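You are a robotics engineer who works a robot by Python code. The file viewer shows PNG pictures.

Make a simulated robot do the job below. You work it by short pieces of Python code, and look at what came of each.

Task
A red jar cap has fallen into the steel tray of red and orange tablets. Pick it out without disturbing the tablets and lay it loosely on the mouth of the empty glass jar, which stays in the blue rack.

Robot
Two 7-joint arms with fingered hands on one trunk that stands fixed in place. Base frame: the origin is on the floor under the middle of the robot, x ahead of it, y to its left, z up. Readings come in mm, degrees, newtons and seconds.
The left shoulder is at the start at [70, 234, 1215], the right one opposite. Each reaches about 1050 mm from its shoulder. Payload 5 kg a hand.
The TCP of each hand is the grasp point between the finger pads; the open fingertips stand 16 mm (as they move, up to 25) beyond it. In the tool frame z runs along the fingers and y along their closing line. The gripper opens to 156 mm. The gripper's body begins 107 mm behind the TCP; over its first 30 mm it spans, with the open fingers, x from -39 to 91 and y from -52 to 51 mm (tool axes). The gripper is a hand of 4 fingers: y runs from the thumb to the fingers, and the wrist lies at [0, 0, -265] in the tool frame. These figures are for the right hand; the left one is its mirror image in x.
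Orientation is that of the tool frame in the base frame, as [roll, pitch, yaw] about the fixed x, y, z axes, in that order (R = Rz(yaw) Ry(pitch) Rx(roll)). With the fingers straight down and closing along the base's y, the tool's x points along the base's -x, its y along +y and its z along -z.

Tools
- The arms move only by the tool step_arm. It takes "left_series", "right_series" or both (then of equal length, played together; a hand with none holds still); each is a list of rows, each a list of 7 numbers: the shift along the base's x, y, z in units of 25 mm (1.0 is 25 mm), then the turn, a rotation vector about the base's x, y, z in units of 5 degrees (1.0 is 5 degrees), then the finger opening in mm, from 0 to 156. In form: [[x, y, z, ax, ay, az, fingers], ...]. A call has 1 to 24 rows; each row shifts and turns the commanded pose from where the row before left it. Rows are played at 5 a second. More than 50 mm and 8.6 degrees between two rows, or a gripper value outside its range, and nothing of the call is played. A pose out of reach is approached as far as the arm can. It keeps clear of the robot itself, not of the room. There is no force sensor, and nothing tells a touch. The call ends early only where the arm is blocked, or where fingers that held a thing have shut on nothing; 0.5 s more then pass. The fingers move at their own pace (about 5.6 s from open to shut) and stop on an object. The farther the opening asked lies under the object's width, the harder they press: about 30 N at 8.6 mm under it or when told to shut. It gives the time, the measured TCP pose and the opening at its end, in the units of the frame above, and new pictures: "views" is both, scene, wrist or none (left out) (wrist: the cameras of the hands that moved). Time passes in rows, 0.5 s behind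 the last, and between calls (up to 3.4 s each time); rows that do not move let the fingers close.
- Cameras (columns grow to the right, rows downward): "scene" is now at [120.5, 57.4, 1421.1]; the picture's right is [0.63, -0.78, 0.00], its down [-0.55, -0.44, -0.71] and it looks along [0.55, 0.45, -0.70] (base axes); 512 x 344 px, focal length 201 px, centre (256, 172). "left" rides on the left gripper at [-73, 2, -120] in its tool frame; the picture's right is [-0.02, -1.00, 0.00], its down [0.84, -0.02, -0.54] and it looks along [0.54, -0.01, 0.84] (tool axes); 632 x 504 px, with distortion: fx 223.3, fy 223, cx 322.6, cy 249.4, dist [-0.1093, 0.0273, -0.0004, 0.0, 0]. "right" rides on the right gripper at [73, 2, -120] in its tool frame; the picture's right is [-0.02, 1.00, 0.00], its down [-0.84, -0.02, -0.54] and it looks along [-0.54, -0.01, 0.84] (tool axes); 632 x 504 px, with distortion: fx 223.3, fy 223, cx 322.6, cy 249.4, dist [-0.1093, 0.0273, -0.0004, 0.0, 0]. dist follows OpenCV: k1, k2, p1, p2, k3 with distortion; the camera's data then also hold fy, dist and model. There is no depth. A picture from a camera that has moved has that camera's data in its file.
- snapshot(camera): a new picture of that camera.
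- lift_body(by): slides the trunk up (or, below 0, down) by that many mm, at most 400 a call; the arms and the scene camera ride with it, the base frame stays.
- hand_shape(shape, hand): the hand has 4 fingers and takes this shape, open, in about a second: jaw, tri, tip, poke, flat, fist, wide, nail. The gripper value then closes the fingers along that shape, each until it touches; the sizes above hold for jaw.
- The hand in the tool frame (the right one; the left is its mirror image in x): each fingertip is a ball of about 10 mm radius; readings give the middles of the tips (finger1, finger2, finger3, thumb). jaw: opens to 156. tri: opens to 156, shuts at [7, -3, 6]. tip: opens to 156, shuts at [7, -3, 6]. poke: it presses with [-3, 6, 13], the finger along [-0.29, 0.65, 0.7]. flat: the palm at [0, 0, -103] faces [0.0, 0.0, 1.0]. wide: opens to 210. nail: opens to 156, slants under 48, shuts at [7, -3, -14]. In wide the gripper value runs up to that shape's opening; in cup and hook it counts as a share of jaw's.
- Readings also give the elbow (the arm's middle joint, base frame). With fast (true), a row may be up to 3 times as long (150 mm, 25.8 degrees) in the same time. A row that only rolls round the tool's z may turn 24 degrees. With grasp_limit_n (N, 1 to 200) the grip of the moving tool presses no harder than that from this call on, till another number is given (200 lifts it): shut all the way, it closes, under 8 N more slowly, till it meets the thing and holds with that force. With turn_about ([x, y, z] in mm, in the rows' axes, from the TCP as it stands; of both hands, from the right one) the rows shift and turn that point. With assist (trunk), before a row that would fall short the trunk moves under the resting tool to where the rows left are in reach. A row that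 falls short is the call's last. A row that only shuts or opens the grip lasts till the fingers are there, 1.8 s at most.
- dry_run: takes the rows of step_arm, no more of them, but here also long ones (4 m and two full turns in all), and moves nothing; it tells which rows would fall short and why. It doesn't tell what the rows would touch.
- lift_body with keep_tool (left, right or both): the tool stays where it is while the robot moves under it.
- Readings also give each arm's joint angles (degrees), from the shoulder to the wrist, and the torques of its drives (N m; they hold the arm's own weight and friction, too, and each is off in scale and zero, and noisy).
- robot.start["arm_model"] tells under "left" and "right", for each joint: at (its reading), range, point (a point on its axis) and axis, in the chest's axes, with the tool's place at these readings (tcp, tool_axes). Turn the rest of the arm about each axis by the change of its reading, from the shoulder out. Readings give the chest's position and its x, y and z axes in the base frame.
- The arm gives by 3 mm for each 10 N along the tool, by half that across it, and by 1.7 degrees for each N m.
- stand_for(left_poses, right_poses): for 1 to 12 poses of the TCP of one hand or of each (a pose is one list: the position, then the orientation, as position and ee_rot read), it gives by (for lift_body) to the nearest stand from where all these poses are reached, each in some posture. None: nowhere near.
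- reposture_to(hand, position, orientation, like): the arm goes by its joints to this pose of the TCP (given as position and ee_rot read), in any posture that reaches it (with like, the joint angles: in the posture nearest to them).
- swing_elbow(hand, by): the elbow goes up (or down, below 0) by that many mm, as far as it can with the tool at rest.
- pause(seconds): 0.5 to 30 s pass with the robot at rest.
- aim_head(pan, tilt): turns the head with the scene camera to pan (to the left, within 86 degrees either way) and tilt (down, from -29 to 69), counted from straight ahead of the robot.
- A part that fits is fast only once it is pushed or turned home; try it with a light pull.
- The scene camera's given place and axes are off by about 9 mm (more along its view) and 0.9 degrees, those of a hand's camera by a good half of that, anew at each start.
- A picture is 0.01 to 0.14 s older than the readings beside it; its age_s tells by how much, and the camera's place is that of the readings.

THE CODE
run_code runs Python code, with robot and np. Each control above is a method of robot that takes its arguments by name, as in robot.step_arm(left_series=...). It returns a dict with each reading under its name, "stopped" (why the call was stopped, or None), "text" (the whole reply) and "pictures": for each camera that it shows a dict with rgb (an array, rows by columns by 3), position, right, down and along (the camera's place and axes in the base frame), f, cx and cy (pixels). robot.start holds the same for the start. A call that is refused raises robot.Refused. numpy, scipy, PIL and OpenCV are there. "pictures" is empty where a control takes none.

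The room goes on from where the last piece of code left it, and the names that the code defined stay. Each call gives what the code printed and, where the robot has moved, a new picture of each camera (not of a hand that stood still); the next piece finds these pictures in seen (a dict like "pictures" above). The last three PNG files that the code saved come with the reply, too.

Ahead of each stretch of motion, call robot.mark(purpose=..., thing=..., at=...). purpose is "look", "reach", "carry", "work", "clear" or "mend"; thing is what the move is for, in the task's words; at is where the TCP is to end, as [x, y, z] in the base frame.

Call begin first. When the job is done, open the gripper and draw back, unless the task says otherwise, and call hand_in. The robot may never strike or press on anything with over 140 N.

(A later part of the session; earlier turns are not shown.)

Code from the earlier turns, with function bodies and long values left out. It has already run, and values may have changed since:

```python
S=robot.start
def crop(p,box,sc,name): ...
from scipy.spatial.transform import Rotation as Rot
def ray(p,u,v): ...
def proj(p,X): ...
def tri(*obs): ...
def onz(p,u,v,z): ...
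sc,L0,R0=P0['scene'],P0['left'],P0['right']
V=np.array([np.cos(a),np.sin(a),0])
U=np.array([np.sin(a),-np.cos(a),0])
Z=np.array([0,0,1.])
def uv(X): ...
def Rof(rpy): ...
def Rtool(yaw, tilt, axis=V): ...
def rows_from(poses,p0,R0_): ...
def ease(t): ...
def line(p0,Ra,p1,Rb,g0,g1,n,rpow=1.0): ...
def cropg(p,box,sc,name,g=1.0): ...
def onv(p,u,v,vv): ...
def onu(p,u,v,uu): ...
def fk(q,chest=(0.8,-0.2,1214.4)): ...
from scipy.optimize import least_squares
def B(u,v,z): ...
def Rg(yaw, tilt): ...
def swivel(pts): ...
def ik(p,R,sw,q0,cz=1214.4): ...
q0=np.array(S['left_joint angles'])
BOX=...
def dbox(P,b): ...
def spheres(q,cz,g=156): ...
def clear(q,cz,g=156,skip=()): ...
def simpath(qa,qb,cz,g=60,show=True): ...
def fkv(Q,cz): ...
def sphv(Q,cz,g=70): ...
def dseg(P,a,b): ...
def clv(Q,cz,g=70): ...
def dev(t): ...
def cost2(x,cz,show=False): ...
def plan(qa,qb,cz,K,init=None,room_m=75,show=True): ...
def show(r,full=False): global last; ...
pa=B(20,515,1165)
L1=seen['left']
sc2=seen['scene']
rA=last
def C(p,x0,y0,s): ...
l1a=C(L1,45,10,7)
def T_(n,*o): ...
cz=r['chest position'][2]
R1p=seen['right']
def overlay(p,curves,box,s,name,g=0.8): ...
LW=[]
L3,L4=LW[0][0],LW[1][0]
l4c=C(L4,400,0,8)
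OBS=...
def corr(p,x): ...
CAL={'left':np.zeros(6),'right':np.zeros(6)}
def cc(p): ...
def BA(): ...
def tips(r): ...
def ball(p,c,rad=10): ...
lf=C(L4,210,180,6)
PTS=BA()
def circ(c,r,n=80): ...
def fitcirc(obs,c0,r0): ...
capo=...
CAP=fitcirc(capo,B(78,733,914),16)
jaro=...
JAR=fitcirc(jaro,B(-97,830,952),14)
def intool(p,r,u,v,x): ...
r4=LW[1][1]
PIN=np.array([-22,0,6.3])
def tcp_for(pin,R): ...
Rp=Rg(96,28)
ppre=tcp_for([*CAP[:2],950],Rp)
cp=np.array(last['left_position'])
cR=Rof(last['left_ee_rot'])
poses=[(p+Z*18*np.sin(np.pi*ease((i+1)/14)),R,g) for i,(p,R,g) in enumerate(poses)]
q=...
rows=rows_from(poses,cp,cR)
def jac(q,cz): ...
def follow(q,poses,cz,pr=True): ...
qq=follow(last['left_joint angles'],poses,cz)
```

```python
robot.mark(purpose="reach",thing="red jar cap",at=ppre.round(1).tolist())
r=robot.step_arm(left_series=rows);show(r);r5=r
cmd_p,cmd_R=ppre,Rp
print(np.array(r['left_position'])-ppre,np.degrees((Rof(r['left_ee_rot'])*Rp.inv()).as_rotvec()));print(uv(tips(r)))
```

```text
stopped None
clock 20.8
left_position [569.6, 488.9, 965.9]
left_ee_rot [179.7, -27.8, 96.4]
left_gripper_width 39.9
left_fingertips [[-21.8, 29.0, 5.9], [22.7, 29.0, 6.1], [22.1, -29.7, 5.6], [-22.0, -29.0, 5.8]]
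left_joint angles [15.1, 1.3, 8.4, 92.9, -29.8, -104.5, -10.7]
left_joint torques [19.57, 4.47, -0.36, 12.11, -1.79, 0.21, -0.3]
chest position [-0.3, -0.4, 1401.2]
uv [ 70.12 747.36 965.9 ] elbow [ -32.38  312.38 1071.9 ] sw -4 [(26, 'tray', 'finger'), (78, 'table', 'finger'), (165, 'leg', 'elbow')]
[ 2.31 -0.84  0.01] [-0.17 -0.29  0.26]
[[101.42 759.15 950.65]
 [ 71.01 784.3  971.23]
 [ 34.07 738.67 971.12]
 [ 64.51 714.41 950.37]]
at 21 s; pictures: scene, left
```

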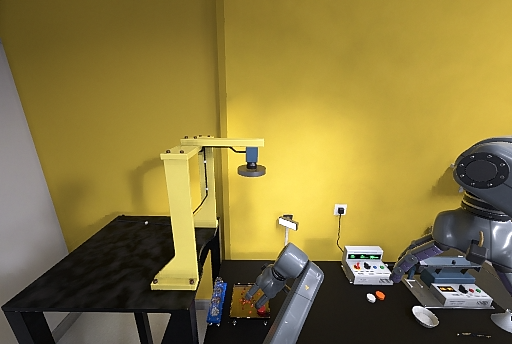

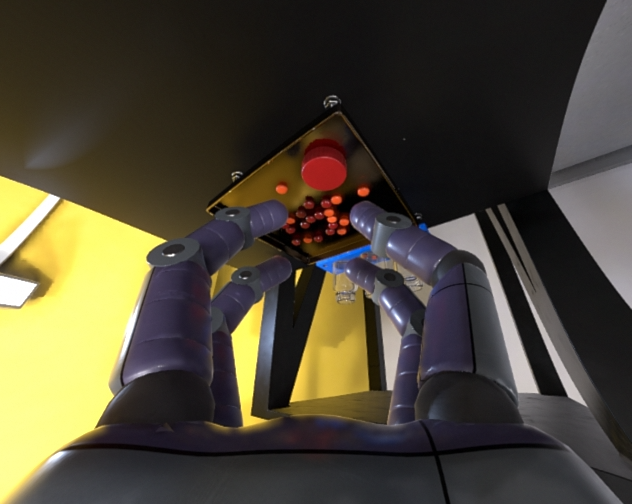

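```python
rs=robot.snapshot(camera='left');print(rs['text']);L5=rs['pictures']['left'];L5['cam']='left'
def handpose(p):
    # TCP pose from the hand camera's stated place
    M=np.array([p['right'],p['down'],p['along']]).T;R=Rot.from_matrix(M@MT.T);return np.array(p['position'])-R.apply(CT),R
Ms=[];Cs=[]
for p,r_ in ((L0,S),(L4,r4),(L3,LW[0][1])):
    R=Rof(r_['left_ee_rot']);Ms.append(R.inv().as_matrix()@np.array([p['right'],p['down'],p['along']]).T);Cs.append(R.inv().apply(p['position']-np.array(r_['left_position'])))
print(Cs);MT=Rot.from_matrix(np.mean(Ms,0)).as_matrix();CT=np.mean(Cs,0)
t,R=handpose(L5);print(t,R.as_euler('xyz',degrees=True))
cropg(L5,(195,85,435,275),5,'a.png',0.65)
cur=[(circ(CAP[:3],CAP[3]),(0,255,0)),(circ([*CAP[:2],900],CAP[3]),(0,255,255)),([PTS[n] for n in ('NL','NR','FR','FL','NL')],(0,255,0)),(circ(JAR[:3],JAR[3]),(0,255,0))]+[([PTS[n]],(0,255,0)) for n in 'ABCDEFGHIJ']
overlay(cc(L5),cur,(195,85,435,315),5,'b.png',0.65);
cropg(L5,(305,240,435,320),9,'c.png',0.9)
```

```text
taken
[array([ -73.1 ,    1.83, -121.  ]), array([ -70.68,    4.13, -120.42]), array([ -74.49,    1.87, -119.6 ])]
[569.01 487.19 965.8 ] [179.8  -27.72  96.4 ]
at 21 s; pictures: a.png, b.png, c.png
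```

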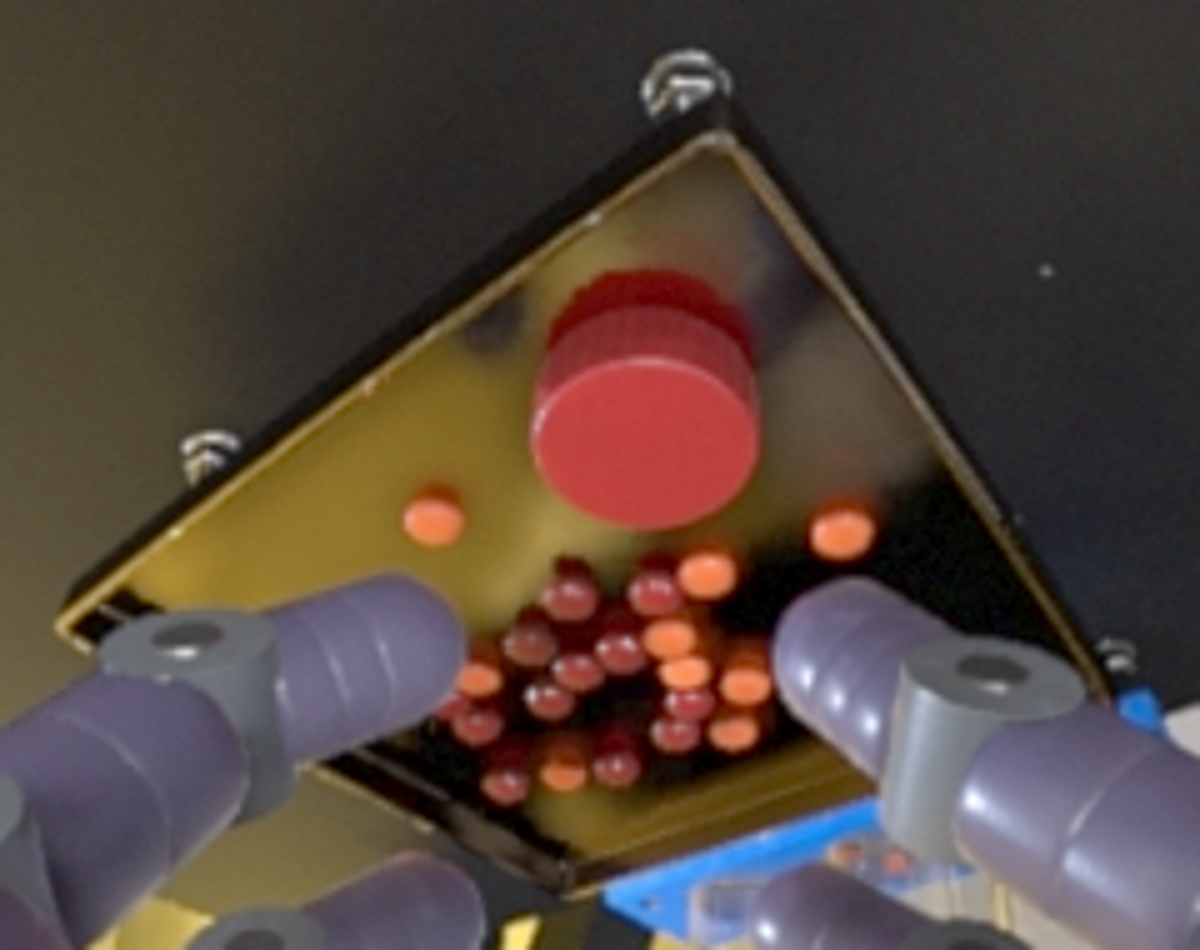

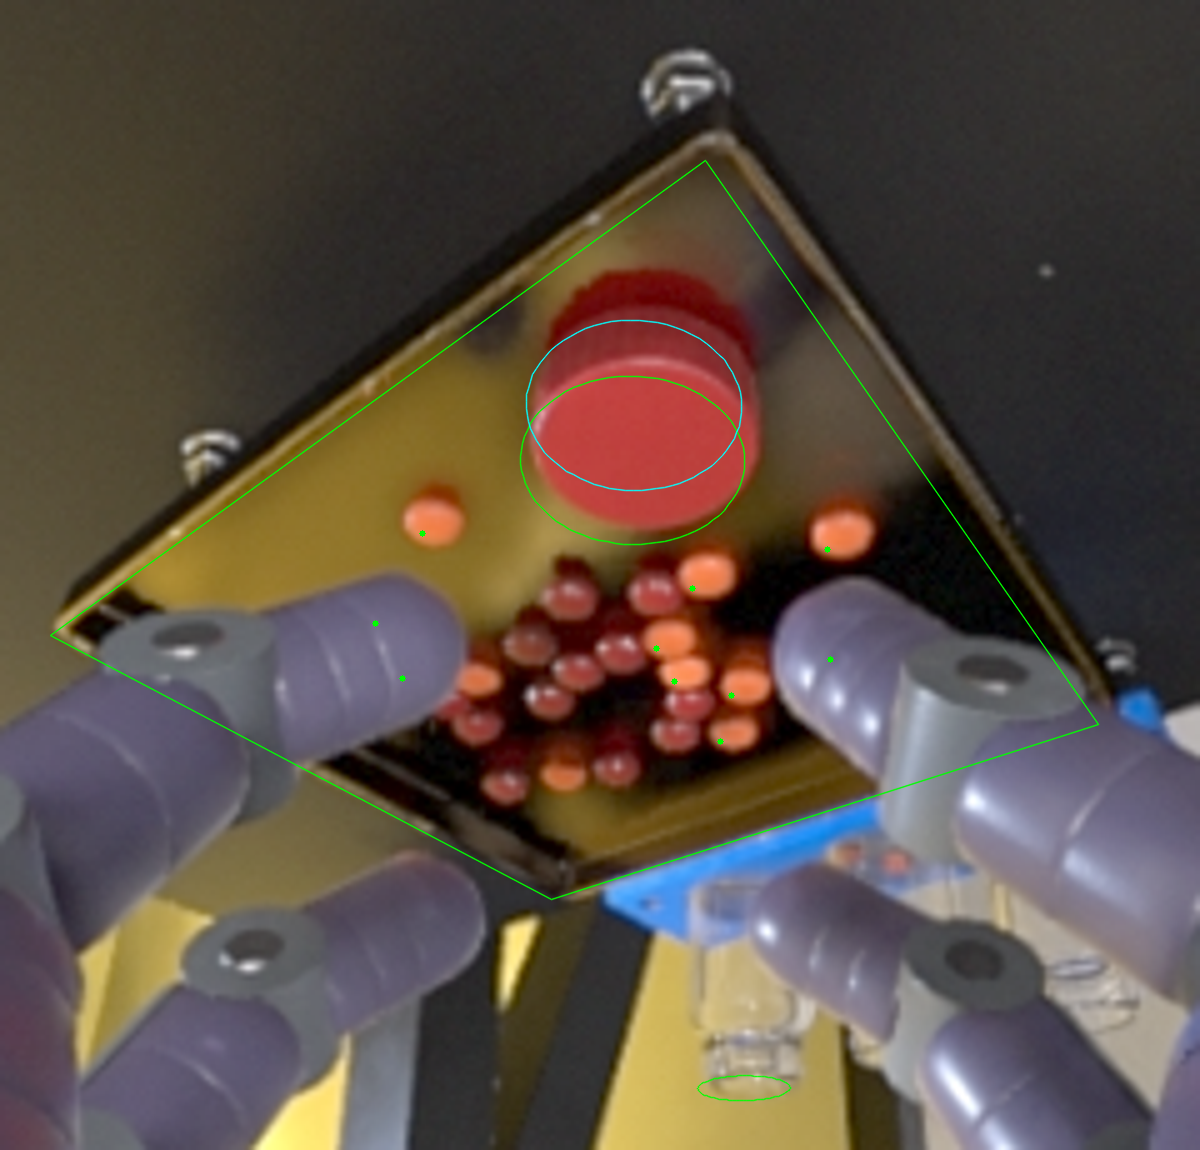

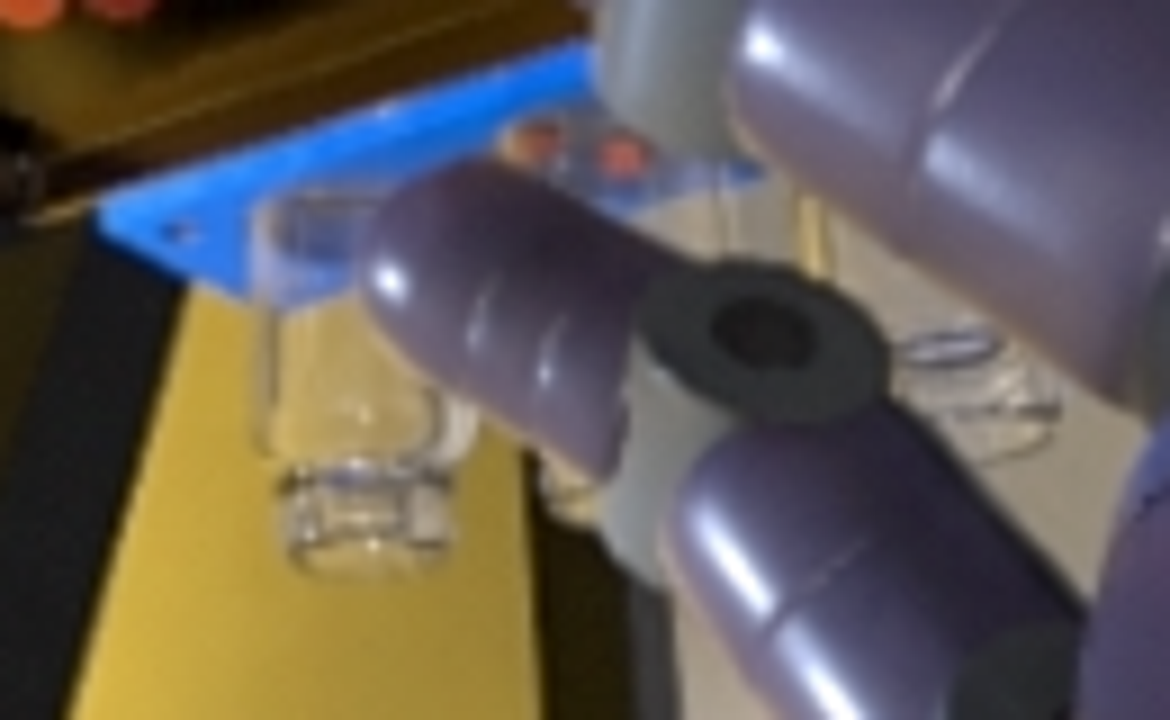

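```python
r=robot.pause(seconds=0.5);show(r);r5=r
L5b=robot.snapshot(camera='left')['pictures']['left'];print(L5['position'],L5b['position'],seen['left']['position'])
R=Rof(r['left_ee_rot']);print('CT now',R.inv().apply(L5b['position']-np.array(r['left_position'])))
print(R.inv().as_matrix()@np.array([L5b['right'],L5b['down'],L5b['along']]).T-Ms[0])
```

```text
stopped None
clock 21.3
left_position [569.7, 488.7, 965.9]
left_ee_rot [179.7, -27.9, 96.2]
left_gripper_width 39.9
left_fingertips [[-21.8, 29.0, 5.9], [22.7, 29.0, 6.1], [22.1, -29.7, 5.6], [-22.0, -29.0, 5.8]]
left_joint angles [15.1, 1.3, 8.4, 92.9, -29.8, -104.5, -10.7]
left_joint torques [19.48, 5.12, 0.01, 11.91, -1.83, 0.15, -0.25]
chest position [-0.3, -0.4, 1401.2]
uv [ 70.33 747.29 965.9 ] elbow [ -30.39  308.88 1070.2 ] sw -4 [(26, 'tray', 'finger'), (78, 'table', 'finger'), (165, 'leg', 'elbow')]
[ 584.6  367.8 1038.5] [ 584.5  367.6 1038.4] [ 584.6  367.8 1038.5]
CT now [ -73.89    2.27 -121.15]
[[-0.  0. -0.]
 [ 0. -0. -0.]
 [-0.  0.  0.]]
at 21 s; pictures: scene
```

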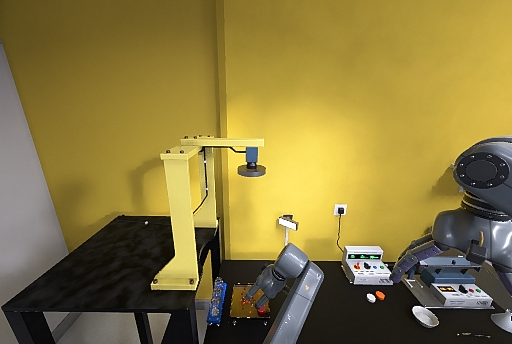

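```python
CT=np.array([-73.2,2.0,-120.4]);MT=Rot.from_matrix(Ms[0]).as_matrix()
l5=C(L5,195,85,5);l5c=C(L5,305,240,9)
for n,o in {'NR':l5(719,130),'FR':l5(57,628),'FL':l5(566,896),'B':l5(842,536),'C':l5(707,576),'D':l5(670,639),'E':l5(686,673),'F':l5(744,686),'G':l5(733,734),'H':l5(433,523),'speck':l5(1046,270),'rFR':l5c(100,232)}.items(): OBS[n].append(o)
OBS['s3']=[l1a(357,203),l5c(182,232),l4c(195,836)]
capo+=[l5(645,355),l5(532,440),l5(645,529),l5(760,440),l5(565,379),l5(725,379),l5(566,503),l5(726,503)]
jaro+=[l5c(290,555),l5c(450,552),l5c(370,579)]
tf4=np.array(r4['left_fingertips']);tf5=np.array(r5['left_fingertips'])
TIPS=[(lf(243,198),tf4[0]),(lf(298,523),tf4[1]),(lf(1003,538),tf4[2]),(lf(1066,210),tf4[3]),(l5(393,648),tf5[0]),(l5(424,916),tf5[1]),(l5(812,927),tf5[2]),(l5(846,653),tf5[3])]
def fproj(p,X):
    X=np.atleast_2d(X)-p['position'];z=X@p['along'];x=X@p['right']/z;y=X@p['down']/z;k1,k2,p1,p2,_=p['dist'];r2=x*x+y*y;k=1+k1*r2+k2*r2*r2
    return np.c_[p['cx']+p['f']*(x*k+2*p1*x*y),p['cy']+p['fy']*(y*k+p1*(r2+2*y*y))]
def cres(p,u,v,c,r):
    q=fproj(p,circ(c,r,91));a=q[:-1];b=q[1:];w=np.clip((([u,v]-a)*(b-a)).sum(1)/((b-a)**2).sum(1),0,1);d=np.linalg.norm([u,v]-a-w[:,None]*(b-a),axis=1);i=d.argmin();e=(b-a)[i];g=[u,v]-a[i];return d[i]*np.sign(e[0]*g[1]-e[1]*g[0])
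def BA2(pics,anchor):
    names=list(OBS);n=len(pics);idx={id(p):i for i,p in enumerate(pics)}
    X0=np.array([PTS.get(k,tri(*OBS[k])[0]) for k in names])
    def cams(x): return [corr(corr(p,x[:6] if p['cam']=='left' else x[6:12]),x[12+6*i:18+6*i]) for i,p in enumerate(pics)]
    sg=np.concatenate([np.array([1.3,1.3,1.3,.2,.2,.2])*(0.15 if p is anchor else 1) for p in pics])
    def f(x):
        cm=cams(x);o=12+6*n;cap=x[o:o+4];jar=x[o+4:o+8];X=x[o+8:].reshape(-1,3);res=[]
        for k,Xn in zip(names,X):
            for p,u,v in OBS[k]: res+=list((fproj(cm[idx[id(p)]],Xn)[0]-[u,v])/(0.3 if len(k)==1 else 0.5))
        for (p,u,v),tp in TIPS:
            t,R=handpose(p);res+=list((fproj(corr(p,x[:6]),t+R.apply(tp))[0]-[u,v])/1.0)
        res+=[cres(cm[idx[id(p)]],u,v,cap[:3],cap[3])/0.4 for p,u,v in capo]+[cres(cm[idx[id(p)]],u,v,jar[:3],jar[3])/0.6 for p,u,v in jaro]
        zt=np.array([Xn[2] for k,Xn in zip(names,X) if k in list('BCDEFGHIJ')]);zr=np.array([Xn[2] for k,Xn in zip(names,X) if k in('NL','NR','FR','FL')])
        f.n=len(res)
        return np.r_[res,(zt-zt.mean())/0.3,(zr-zr.mean())/0.4,x[:12]/np.tile([4,4,6,.5,.5,.5],2),x[12:o]/sg]
    s=least_squares(f,np.r_[CAL['left'],CAL['right'],np.zeros(6*n),CAP,JAR,X0.ravel()],loss='soft_l1',x_scale='jac',max_nfev=40)
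    x=s.x;o=12+6*n;sd=np.sqrt(np.diag(np.linalg.inv(s.jac.T@s.jac)))
    print('cal',x[:12],'\npert',x[12:o].reshape(-1,6),'rms',np.sqrt(np.mean(s.fun[:f.n]**2)))
    print('cap',uv(x[o:o+3]),x[o+3],sd[o:o+4],'\njar',uv(x[o+4:o+7]),x[o+7],sd[o+4:o+8])
    return x[:6],x[6:12],x[o:o+4],x[o+4:o+8],dict(zip(names,x[o+8:].reshape(-1,3))),cams(x)
CAL['left'],CAL['right'],CAP,JAR,PTS,CM=BA2([L0,L1,L3,L4,L5,R0,R1p],L5)
for n,X in PTS.items(): print(n,uv(X).round(1))
t5,R5=handpose(L5);print('tcp by cam',t5,uv(t5+R5.apply(tf5)))
p=CM[4]
cur=[(circ(CAP[:3],CAP[3]),(0,255,0)),(circ(CAP[:3]-11*Z,CAP[3]),(0,255,255)),([PTS[n] for n in ('NL','NR','FR','FL','NL')],(0,255,0)),(circ(JAR[:3],JAR[3]),(0,255,0))]+[([PTS[n]],(0,255,0)) for n in 'ABCDEFGHIJ']+[(ball(p,c),(255,255,0)) for c in t5+R5.apply(tf5)]
overlay(p,cur,(195,85,435,315),5,'b.png',0.65);
for x in(-32,-33):
    for n,o in (('f1',l5(187,638)),('th',l5(992,672))):
        oo,d=ray(p,o[1],o[2]);oo=R5.inv().apply(oo-t5);d=R5.inv().apply(d);print(n,oo+d*(x-oo[0])/d[0])
```

```text
cal [ 2.47 -4.22 -8.2  -0.32  0.19  0.15 -2.2   2.38  4.62 -0.44 -0.17  0.4 ] 
pert [[ 0.25 -0.26 -1.3   0.19 -0.04  0.08]
 [ 0.79 -0.05 -0.74  0.05  0.24 -0.09]
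 [ 0.41 -0.12  0.52 -0.08  0.01  0.04]
 [ 0.93 -2.14  0.13 -0.03 -0.02  0.05]
 [ 0.03 -0.    0.02 -0.    0.    0.  ]
 [-0.13  0.41  0.09 -0.07 -0.04  0.11]
 [-0.07 -0.17  0.09  0.01  0.01 -0.05]] rms 0.6551627911901561
cap [ 81.02 734.58 912.52] 16.60899374224784 [0.38 0.84 0.86 0.13] 
jar [-95.32 832.2  950.88] 13.202866333270993 [0.98 1.87 1.31 0.28]
NL [-34.6 702.7 909.7]
NR [111.9 699.7 909.8]
FR [114.4 848.7 909.8]
FL [-31.9 850.9 909.5]
A [ 12.1 740.  904.1]
B [ 39.8 724.5 904.3]
C [ 45.1 749.  904.1]
D [ 34.4 765.4 903.8]
E [ 24.1 768.9 904.1]
F [ 12.7 762.6 903.8]
G [  0.1 773.9 904.1]
H [ 84.5 777.6 904.1]
I [ 73.5 803.  904.1]
J [ 58.6 812.1 904.1]
speck [ 35.2 681.8 861.5]
s1 [-82.  709.7 892.3]
s2 [-112.5  710.1  892.5]
rNL [-121.2  700.8  892.8]
rFR [-69.8 868.3 892.8]
s3 [-80.3 859.1 891.1]
tcp by cam [569.76 487.66 965.89] [[102.41 758.32 950.64]
 [ 72.   783.52 971.14]
 [ 35.04 737.91 971.09]
 [ 65.49 713.59 950.42]]
f1 [-32.    46.67 -15.41]
th [-32.   -38.95 -20.03]
f1 [-33.    45.72 -17.63]
th [-33.   -38.16 -22.16]
at 21 s; pictures: b.png
```

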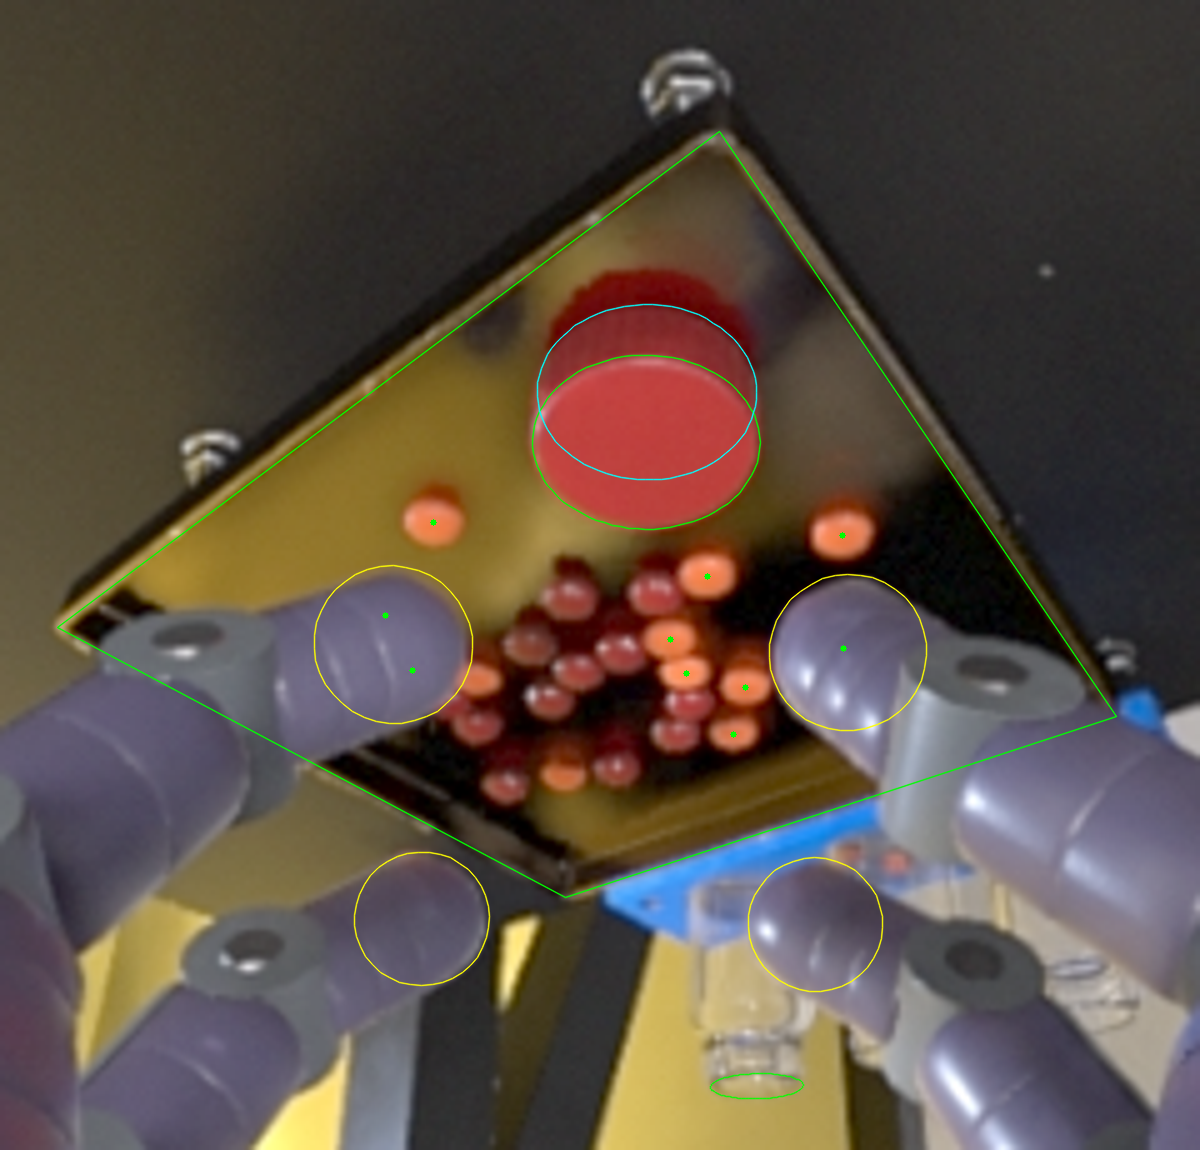

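```python
rimR=np.linspace(PTS['NR'],PTS['FR'],300)-1.2*U;rimN=np.linspace(PTS['NR'],PTS['NL'],300)+1.2*V
PIN=(tf5[0]+tf5[3])/2;print(PIN)
tabs=np.array([PTS[k] for k in 'BCH']+[onz(CM[4],*l5(*q)[1:],904) for q in((570,598),(655,594))])
for tilt in (24,28):
  for yaw in (93,96,99,102):
    R=Rg(yaw,tilt);t=tcp_for([*CAP[:2],911.8],R)
    f1=(t+R.apply(tf5[0]),t+R.apply([-22,46,-17]));th=(t+R.apply(tf5[3]),t+R.apply([-22,-38.5,-21]))
    print(tilt,yaw,'f1-rim',(dseg(rimR,*f1).min()-10).round(1),'th-rim',(dseg(rimN,*th).min()-10).round(1),'tabs',(min(dseg(tabs,*f1).min(),dseg(tabs,*th).min())-15.5).round(1))
```

```text
[-21.9    0.     5.85]
24 93 f1-rim -0.5 th-rim 0.9 tabs 9.9
24 96 f1-rim 0.4 th-rim 0.0 tabs 11.3
24 99 f1-rim 1.4 th-rim -0.8 tabs 9.9
24 102 f1-rim 2.5 th-rim -1.5 tabs 8.5
28 93 f1-rim -0.8 th-rim 0.6 tabs 9.9
28 96 f1-rim 0.1 th-rim -0.2 tabs 11.3
28 99 f1-rim 1.1 th-rim -0.9 tabs 9.9
28 102 f1-rim 2.1 th-rim -1.6 tabs 8.5
at 21 s; pictures: none, as the robot has not moved
```

```python
FW=R5.apply([1,0,0]);FW[2]=0;FW/=np.linalg.norm(FW);SY=np.cross(FW,Z)
print(uv(FW),uv(SY),uv(R5.apply([0,1,0])))
goal=np.r_[CAP[:2],911.5]+0.8*FW
def shift(d,g,n,**kw):
    d=np.array(d,float);s=np.diff([ease(i/n) for i in range(n+1)])
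    return robot.step_arm(left_series=[[*map(float,d*k/25),0,0,0,g] for k in s],**kw)
d=goal+8.5*Z-(t5+R5.apply(PIN));print(d)
robot.mark(purpose="reach",thing="red jar cap",at=tcp_for(goal,R5).round(1).tolist())
r=shift(d,40,6);show(r);r6=r
```

```text
[-0.77  0.64  0.  ] [ 0.64  0.77 -0.  ] [0.64 0.77 0.  ]
[ -3.15   1.84 -30.53]
stopped None
clock 22.7
left_position [565.0, 489.5, 935.3]
left_ee_rot [179.8, -27.9, 96.2]
left_gripper_width 39.9
left_fingertips [[-21.8, 29.0, 5.9], [22.7, 29.0, 6.1], [22.1, -29.7, 5.6], [-22.0, -29.0, 5.8]]
left_joint angles [13.3, 1.1, 8.6, 90.9, -29.4, -101.1, -8.9]
left_joint torques [20.23, 5.61, -0.5, 12.37, -1.85, 0.2, -0.22]
chest position [-0.4, -0.5, 1401.2]
uv [ 66.39 744.6  935.3 ] elbow [ -38.42  302.65 1068.6 ] sw -4 [(-4, 'tray', 'finger'), (47, 'table', 'finger'), (164, 'leg', 'elbow')]
at 23 s; pictures: scene, left
```

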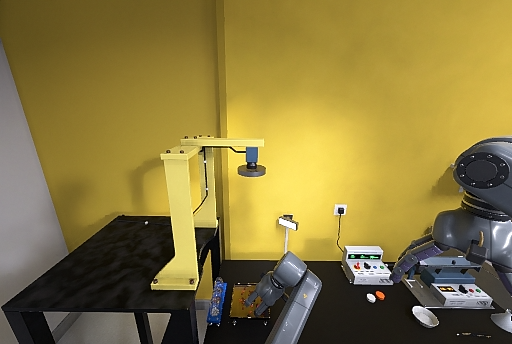

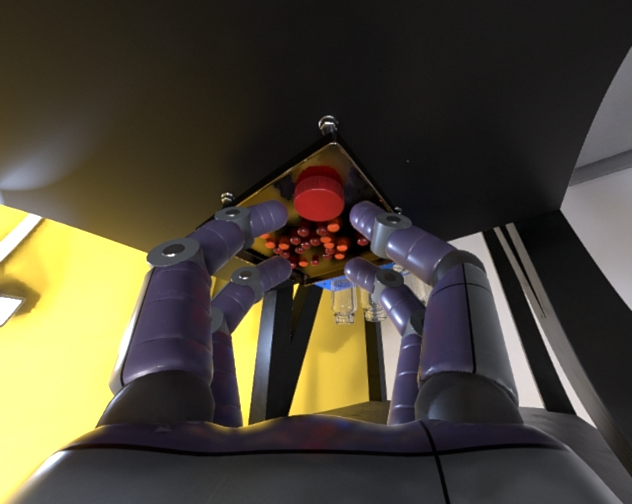

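```python
L6=seen['left'];L6['cam']='left';t6,R6=handpose(L6);p=cc(L6)
print(t6,uv(t6+R6.apply(PIN)))
cropg(L6,(215,130,425,290),6,'a.png',0.6)
cur=[(circ(CAP[:3],CAP[3]),(0,255,0)),(circ(CAP[:3]-11*Z,CAP[3]),(0,255,255)),([PTS[n] for n in ('NL','NR','FR','FL','NL')],(0,255,0)),(circ(JAR[:3],JAR[3]),(0,255,0))]+[([PTS[n]],(0,255,0)) for n in 'ABCDEFGHIJ']+[(ball(p,c),(255,255,0)) for c in t6+R6.apply(tf5)]
overlay(p,cur,(215,130,425,330),5,'b.png',0.6);
cropg(L6,(300,265,400,335),11,'c.png',0.9)
```

```text
[567.03 488.43 934.81] [ 81.43 734.58 919.46]
at 23 s; pictures: a.png, b.png, c.png
```

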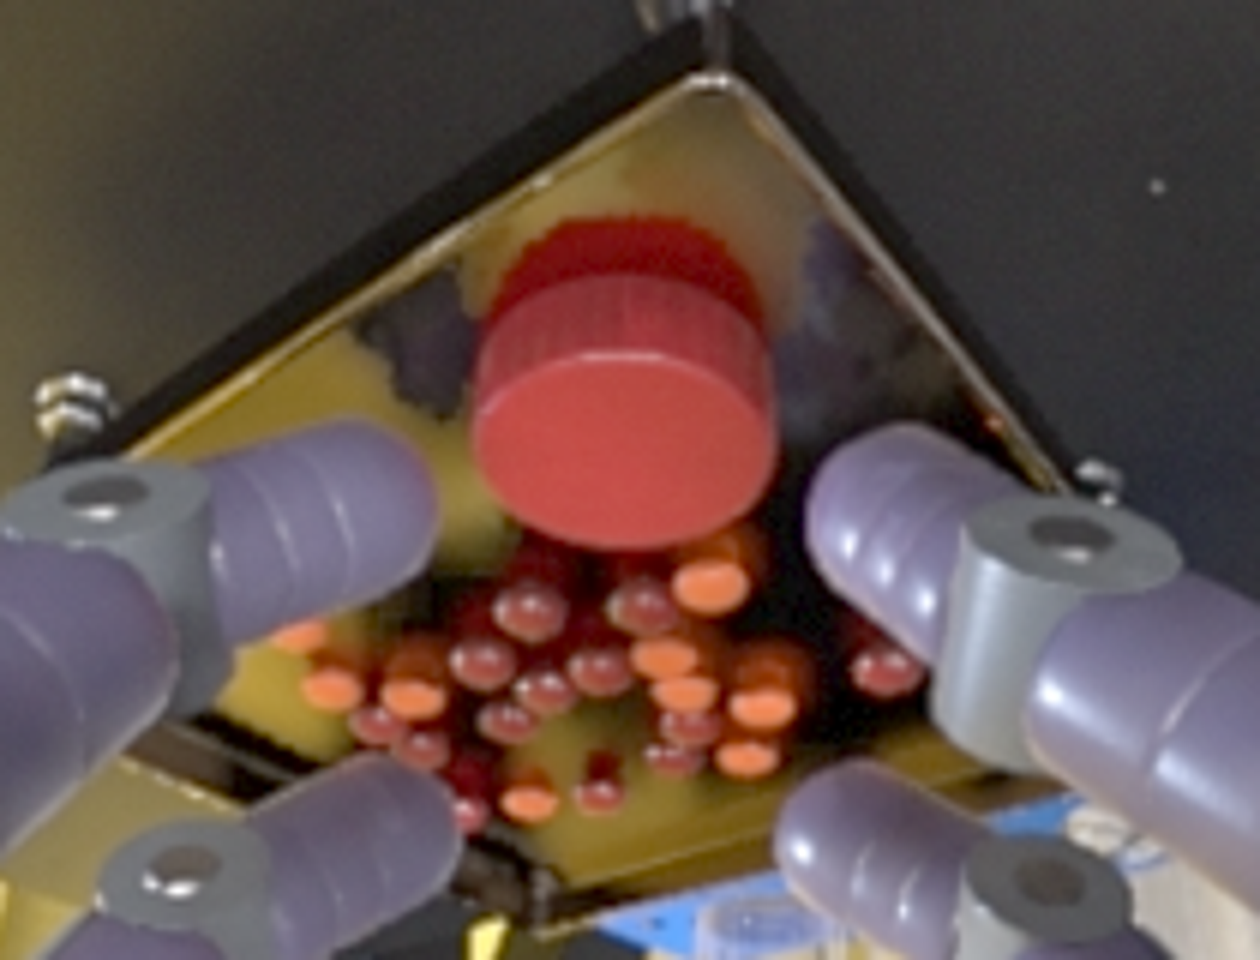

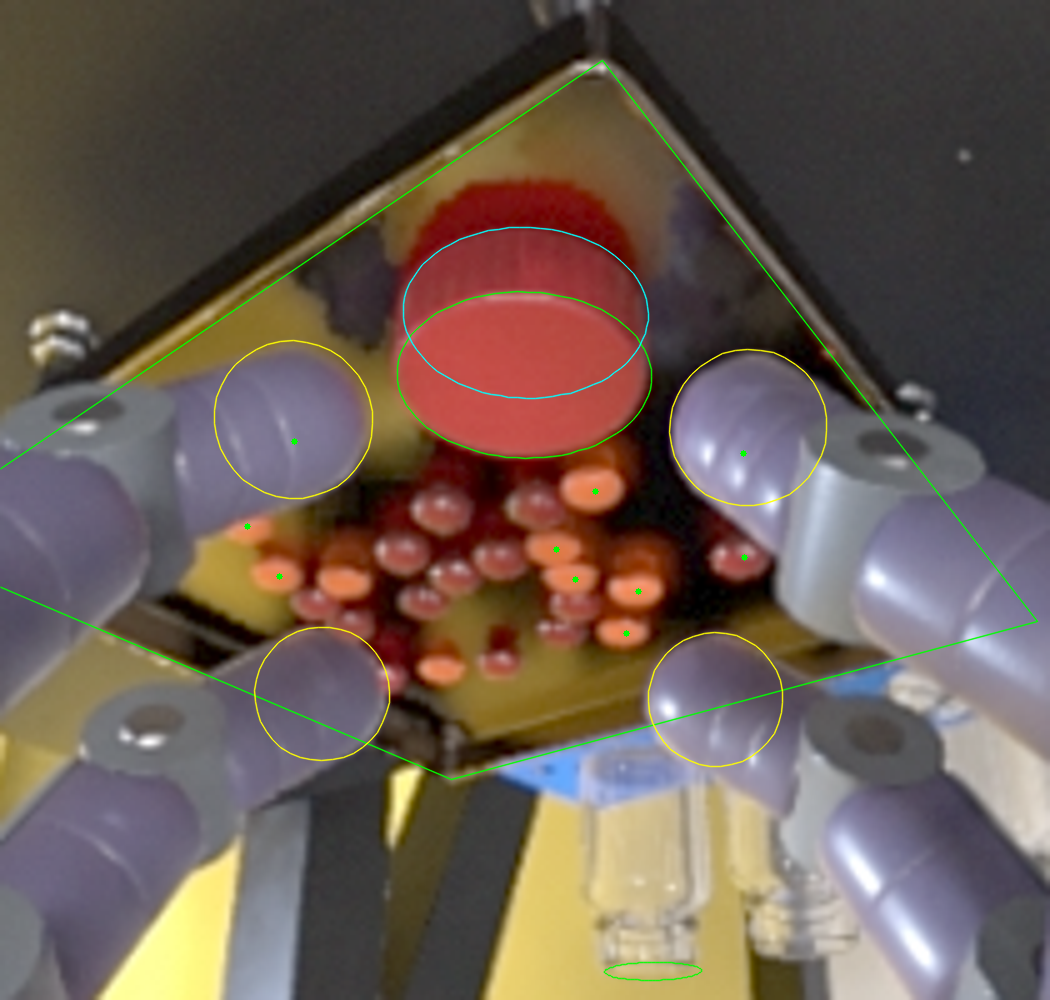

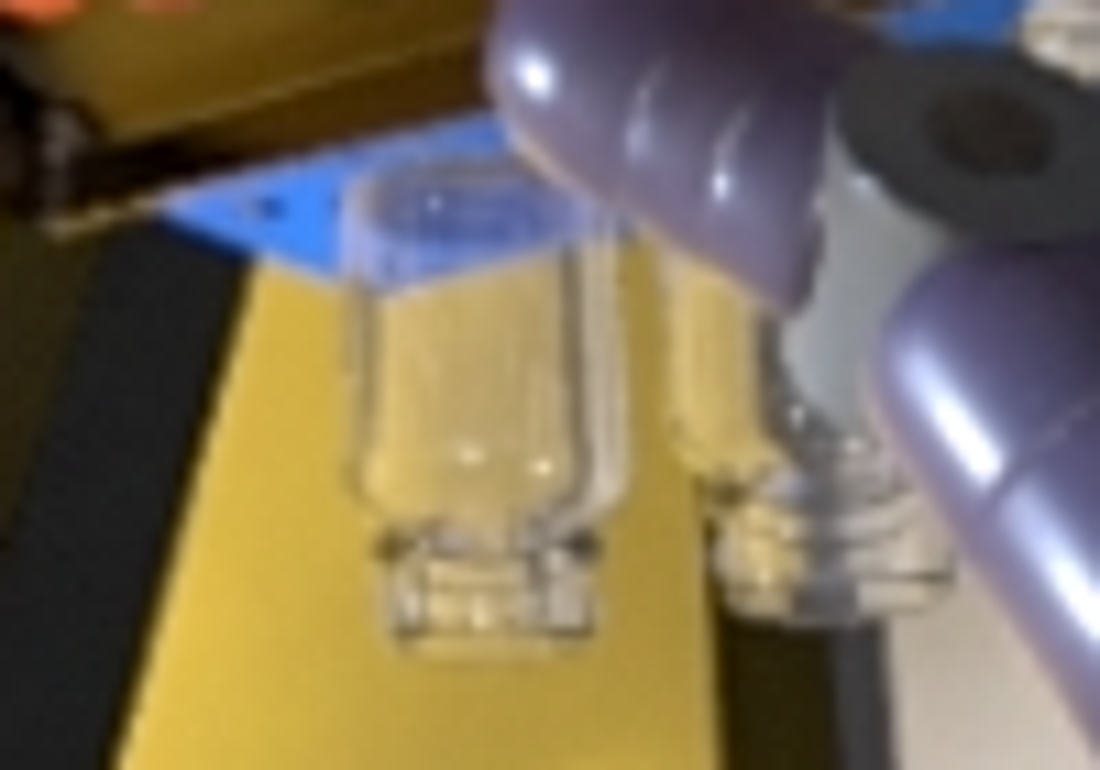

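```python
l6=C(L6,215,130,6);l6c=C(L6,300,265,11)
for n,o in {'NR':l6(713,76),'FL':l6(539,937),'A':l6(887,670),'C':l6(711,585),'D':l6(665,657),'E':l6(684,691),'F':l6(762,705),'G':l6(747,757),'J':l6(331,687),'speck':l6(1157,186),'s3':l6c(268,207)}.items(): OBS[n].append(o)
capo+=[l6(625,352),l6(473,442),l6(625,550),l6(778,442),l6(520,378),l6(732,380),l6(520,521),l6(732,521)]
jaro+=[l6c(400,640),l6c(592,638),l6c(495,661)]
CAL['left'],CAL['right'],CAP,JAR,PTS,CM=BA2([L0,L1,L3,L4,L5,L6,R0,R1p],L6)
p=CM[5];pin=t6+R6.apply(PIN);e=CAP[:3]-pin;print('cap top - pinch: fw',e@FW,'side',e@SY,'z',e[2])
tp=t6+R6.apply(tf5);zf=CAP[2]-11;tm=tp.copy();tm[:,2]=2*zf-tm[:,2]
overlay(p,[(ball(p,c,9),(255,255,0)) for c in tm]+[(circ(CAP[:3]-22*Z,CAP[3]),(0,255,255))],(255,140,385,250),9,'b.png',0.5);
```

```text
cal [ 2.66 -4.42 -8.58 -0.39  0.13  0.11 -2.78  2.72  4.34 -0.43 -0.18  0.43] 
pert [[ 0.14 -0.19 -1.53  0.2  -0.05  0.05]
 [ 0.49 -0.25 -0.75  0.06  0.27 -0.08]
 [ 0.27 -0.38  0.48 -0.06  0.01  0.04]
 [ 0.95 -2.47  0.14  0.02 -0.01  0.07]
 [-0.34 -0.15  1.04  0.04  0.   -0.  ]
 [ 0.05 -0.   -0.01 -0.    0.   -0.  ]
 [-0.12  0.41  0.15 -0.08 -0.04  0.1 ]
 [-0.12 -0.15  0.02  0.02  0.01 -0.03]] rms 0.6637009235187696
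cap [ 80.78 735.2  911.96] 16.662070596858317 [0.36 0.86 0.73 0.11] 
jar [-96.01 833.25 950.26] 13.209101097944016 [0.96 1.73 1.07 0.27]
cap top - pinch: fw 0.8980256308338224 side 0.06418912149583257 z -7.5046978204462675
at 23 s; pictures: b.png
```

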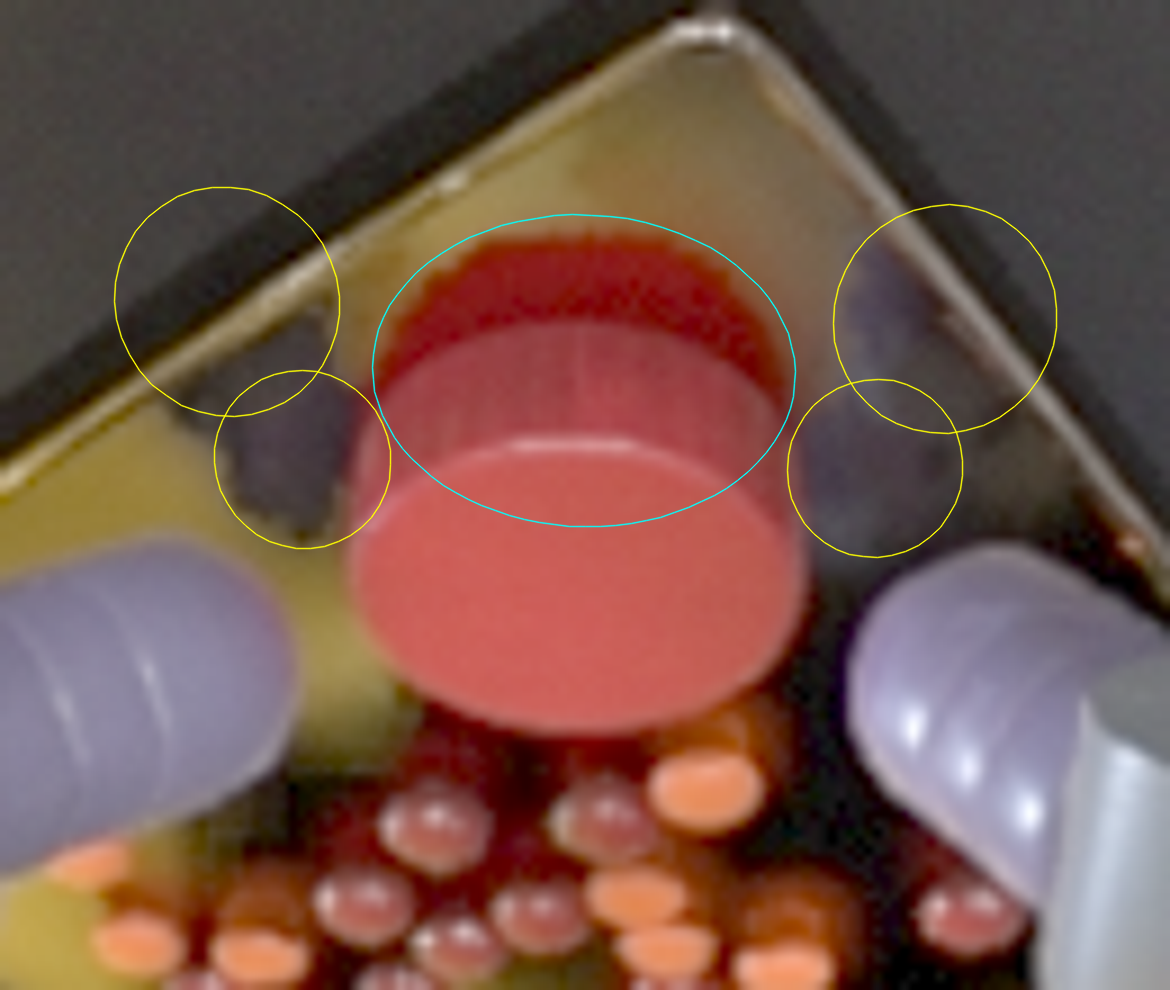

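```python
d=1.2*FW-8.3*Z
robot.mark(purpose="reach",thing="red jar cap",at=(t6+d).round(1).tolist())
s_=np.diff([ease(i/3) for i in range(4)])
rows=[[*map(float,d*k/25),0,0,0,40] for k in s_]+[[0,0,0,0,0,0,40]]*2+[[0,0,0,0,0,0,24]]*3
r=robot.step_arm(left_series=rows,grasp_limit_n=6);show(r);r7=r
```

```text
stopped None
clock 25.0
left_position [564.8, 490.7, 929.0]
left_ee_rot [179.7, -27.9, 96.2]
left_gripper_width 27.6
left_fingertips [[-20.9, 24.9, 5.6], [21.9, 15.9, 3.5], [21.7, -14.3, 2.6], [-22.9, -23.1, 6.3]]
left_joint angles [13.0, 1.1, 8.8, 90.3, -29.2, -100.2, -8.6]
left_joint torques [17.69, 3.96, 0.15, 11.19, -1.38, 0.23, -0.16]
chest position [-0.7, -0.7, 1401.2]
uv [ 65.41 745.32 929.  ] elbow [ -42.11  302.15 1066.3 ] sw -4 [(-11, 'tray', 'finger'), (40, 'table', 'finger'), (163, 'leg', 'elbow')]
at 25 s; pictures: scene, left
```

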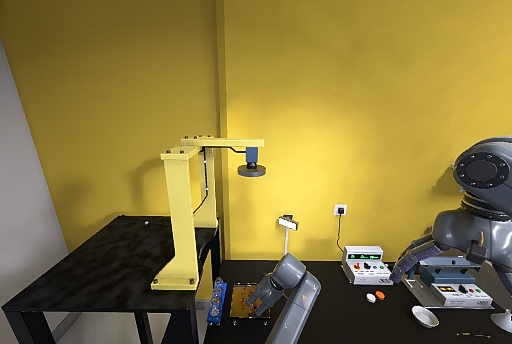

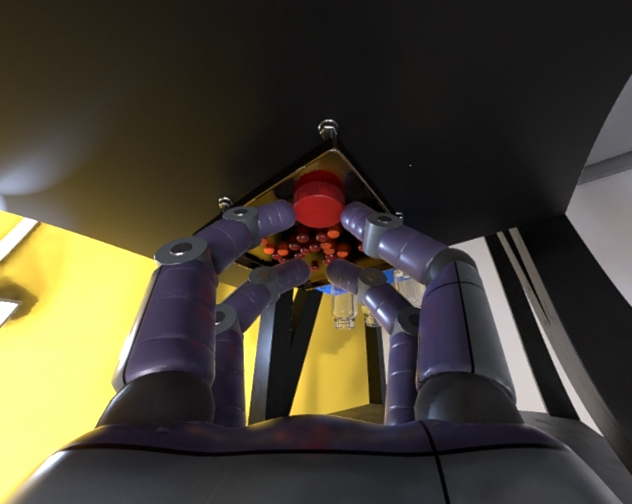

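```python
L7=seen['left'];L7['cam']='left';t7,R7=handpose(L7);p=cc(L7);tf7=np.array(r7['left_fingertips'])
print(t7,uv(t7+R7.apply(tf7)))
cropg(L7,(235,135,405,295),7,'a.png',0.55)
cur=[(circ(CAP[:3],CAP[3]),(0,255,0)),(circ(CAP[:3]-11*Z,CAP[3]),(0,255,255)),([PTS[n] for n in ('NL','NR','FR','FL','NL')],(0,255,0)),(circ(JAR[:3],JAR[3]),(0,255,0))]+[([PTS[n]],(0,255,0)) for n in 'ABCDEFGHIJ']+[(ball(p,c),(255,255,0)) for c in t7+R7.apply(tf7)]
overlay(p,cur,(235,135,405,295),7,'b.png',0.55);
print(r7['text'])
```

```text
[565.7  490.69 927.69] [[ 94.3  754.85 913.14]
 [ 60.17 771.6  934.87]
 [ 41.21 748.09 935.41]
 [ 64.55 717.17 911.33]]
clock: 25.0
left_position: [564.8, 490.7, 929.0]
left_ee_rot: [179.7, -27.9, 96.2]
left_gripper_width: 27.6
left_shape: tip
left_fingertips: [[-20.9, 24.9, 5.6], [21.9, 15.9, 3.5], [21.7, -14.3, 2.6], [-22.9, -23.1, 6.3]]
left_joint angles: [13.0, 1.1, 8.8, 90.3, -29.2, -100.2, -8.6]
left_joint torques: [17.69, 3.96, 0.15, 11.19, -1.38, 0.23, -0.16]
left_elbow: [179.6, 246.6, 1066.3]
right_position: [616.6, 24.7, 1309.1]
right_ee_rot: [-180.0, 0.0, -180.0]
right_gripper_width: 156.1
right_shape: jaw
right_fingertips: [[21.9, 86.5, 6.0], [-22.1, 87.5, 5.7], [-22.1, -86.8, 5.8], [21.6, -86.3, 5.9]]
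right_joint angles: [86.7, 18.4, -63.9, 93.4, 88.1, -115.2, -16.2]
right_joint torques: [37.48, 0.06, 11.42, 3.38, -0.41, 0.19, -0.19]
right_elbow: [414.1, -315.0, 1394.4]
left joints allow a turn about the tool's z of: [210.0, -70.0]
trunk travel left (down, up): [-786.0, 154.0]
chest position: [-0.7, -0.7, 1401.2]
chest axes: [[1.0, 0.0, 0.0001], [0.0, 1.0, 0.0001], [-0.0001, -0.0001, 1.0]]
head pan, tilt: [46.0, 18.0]
at 25 s; pictures: a.png, b.png
```

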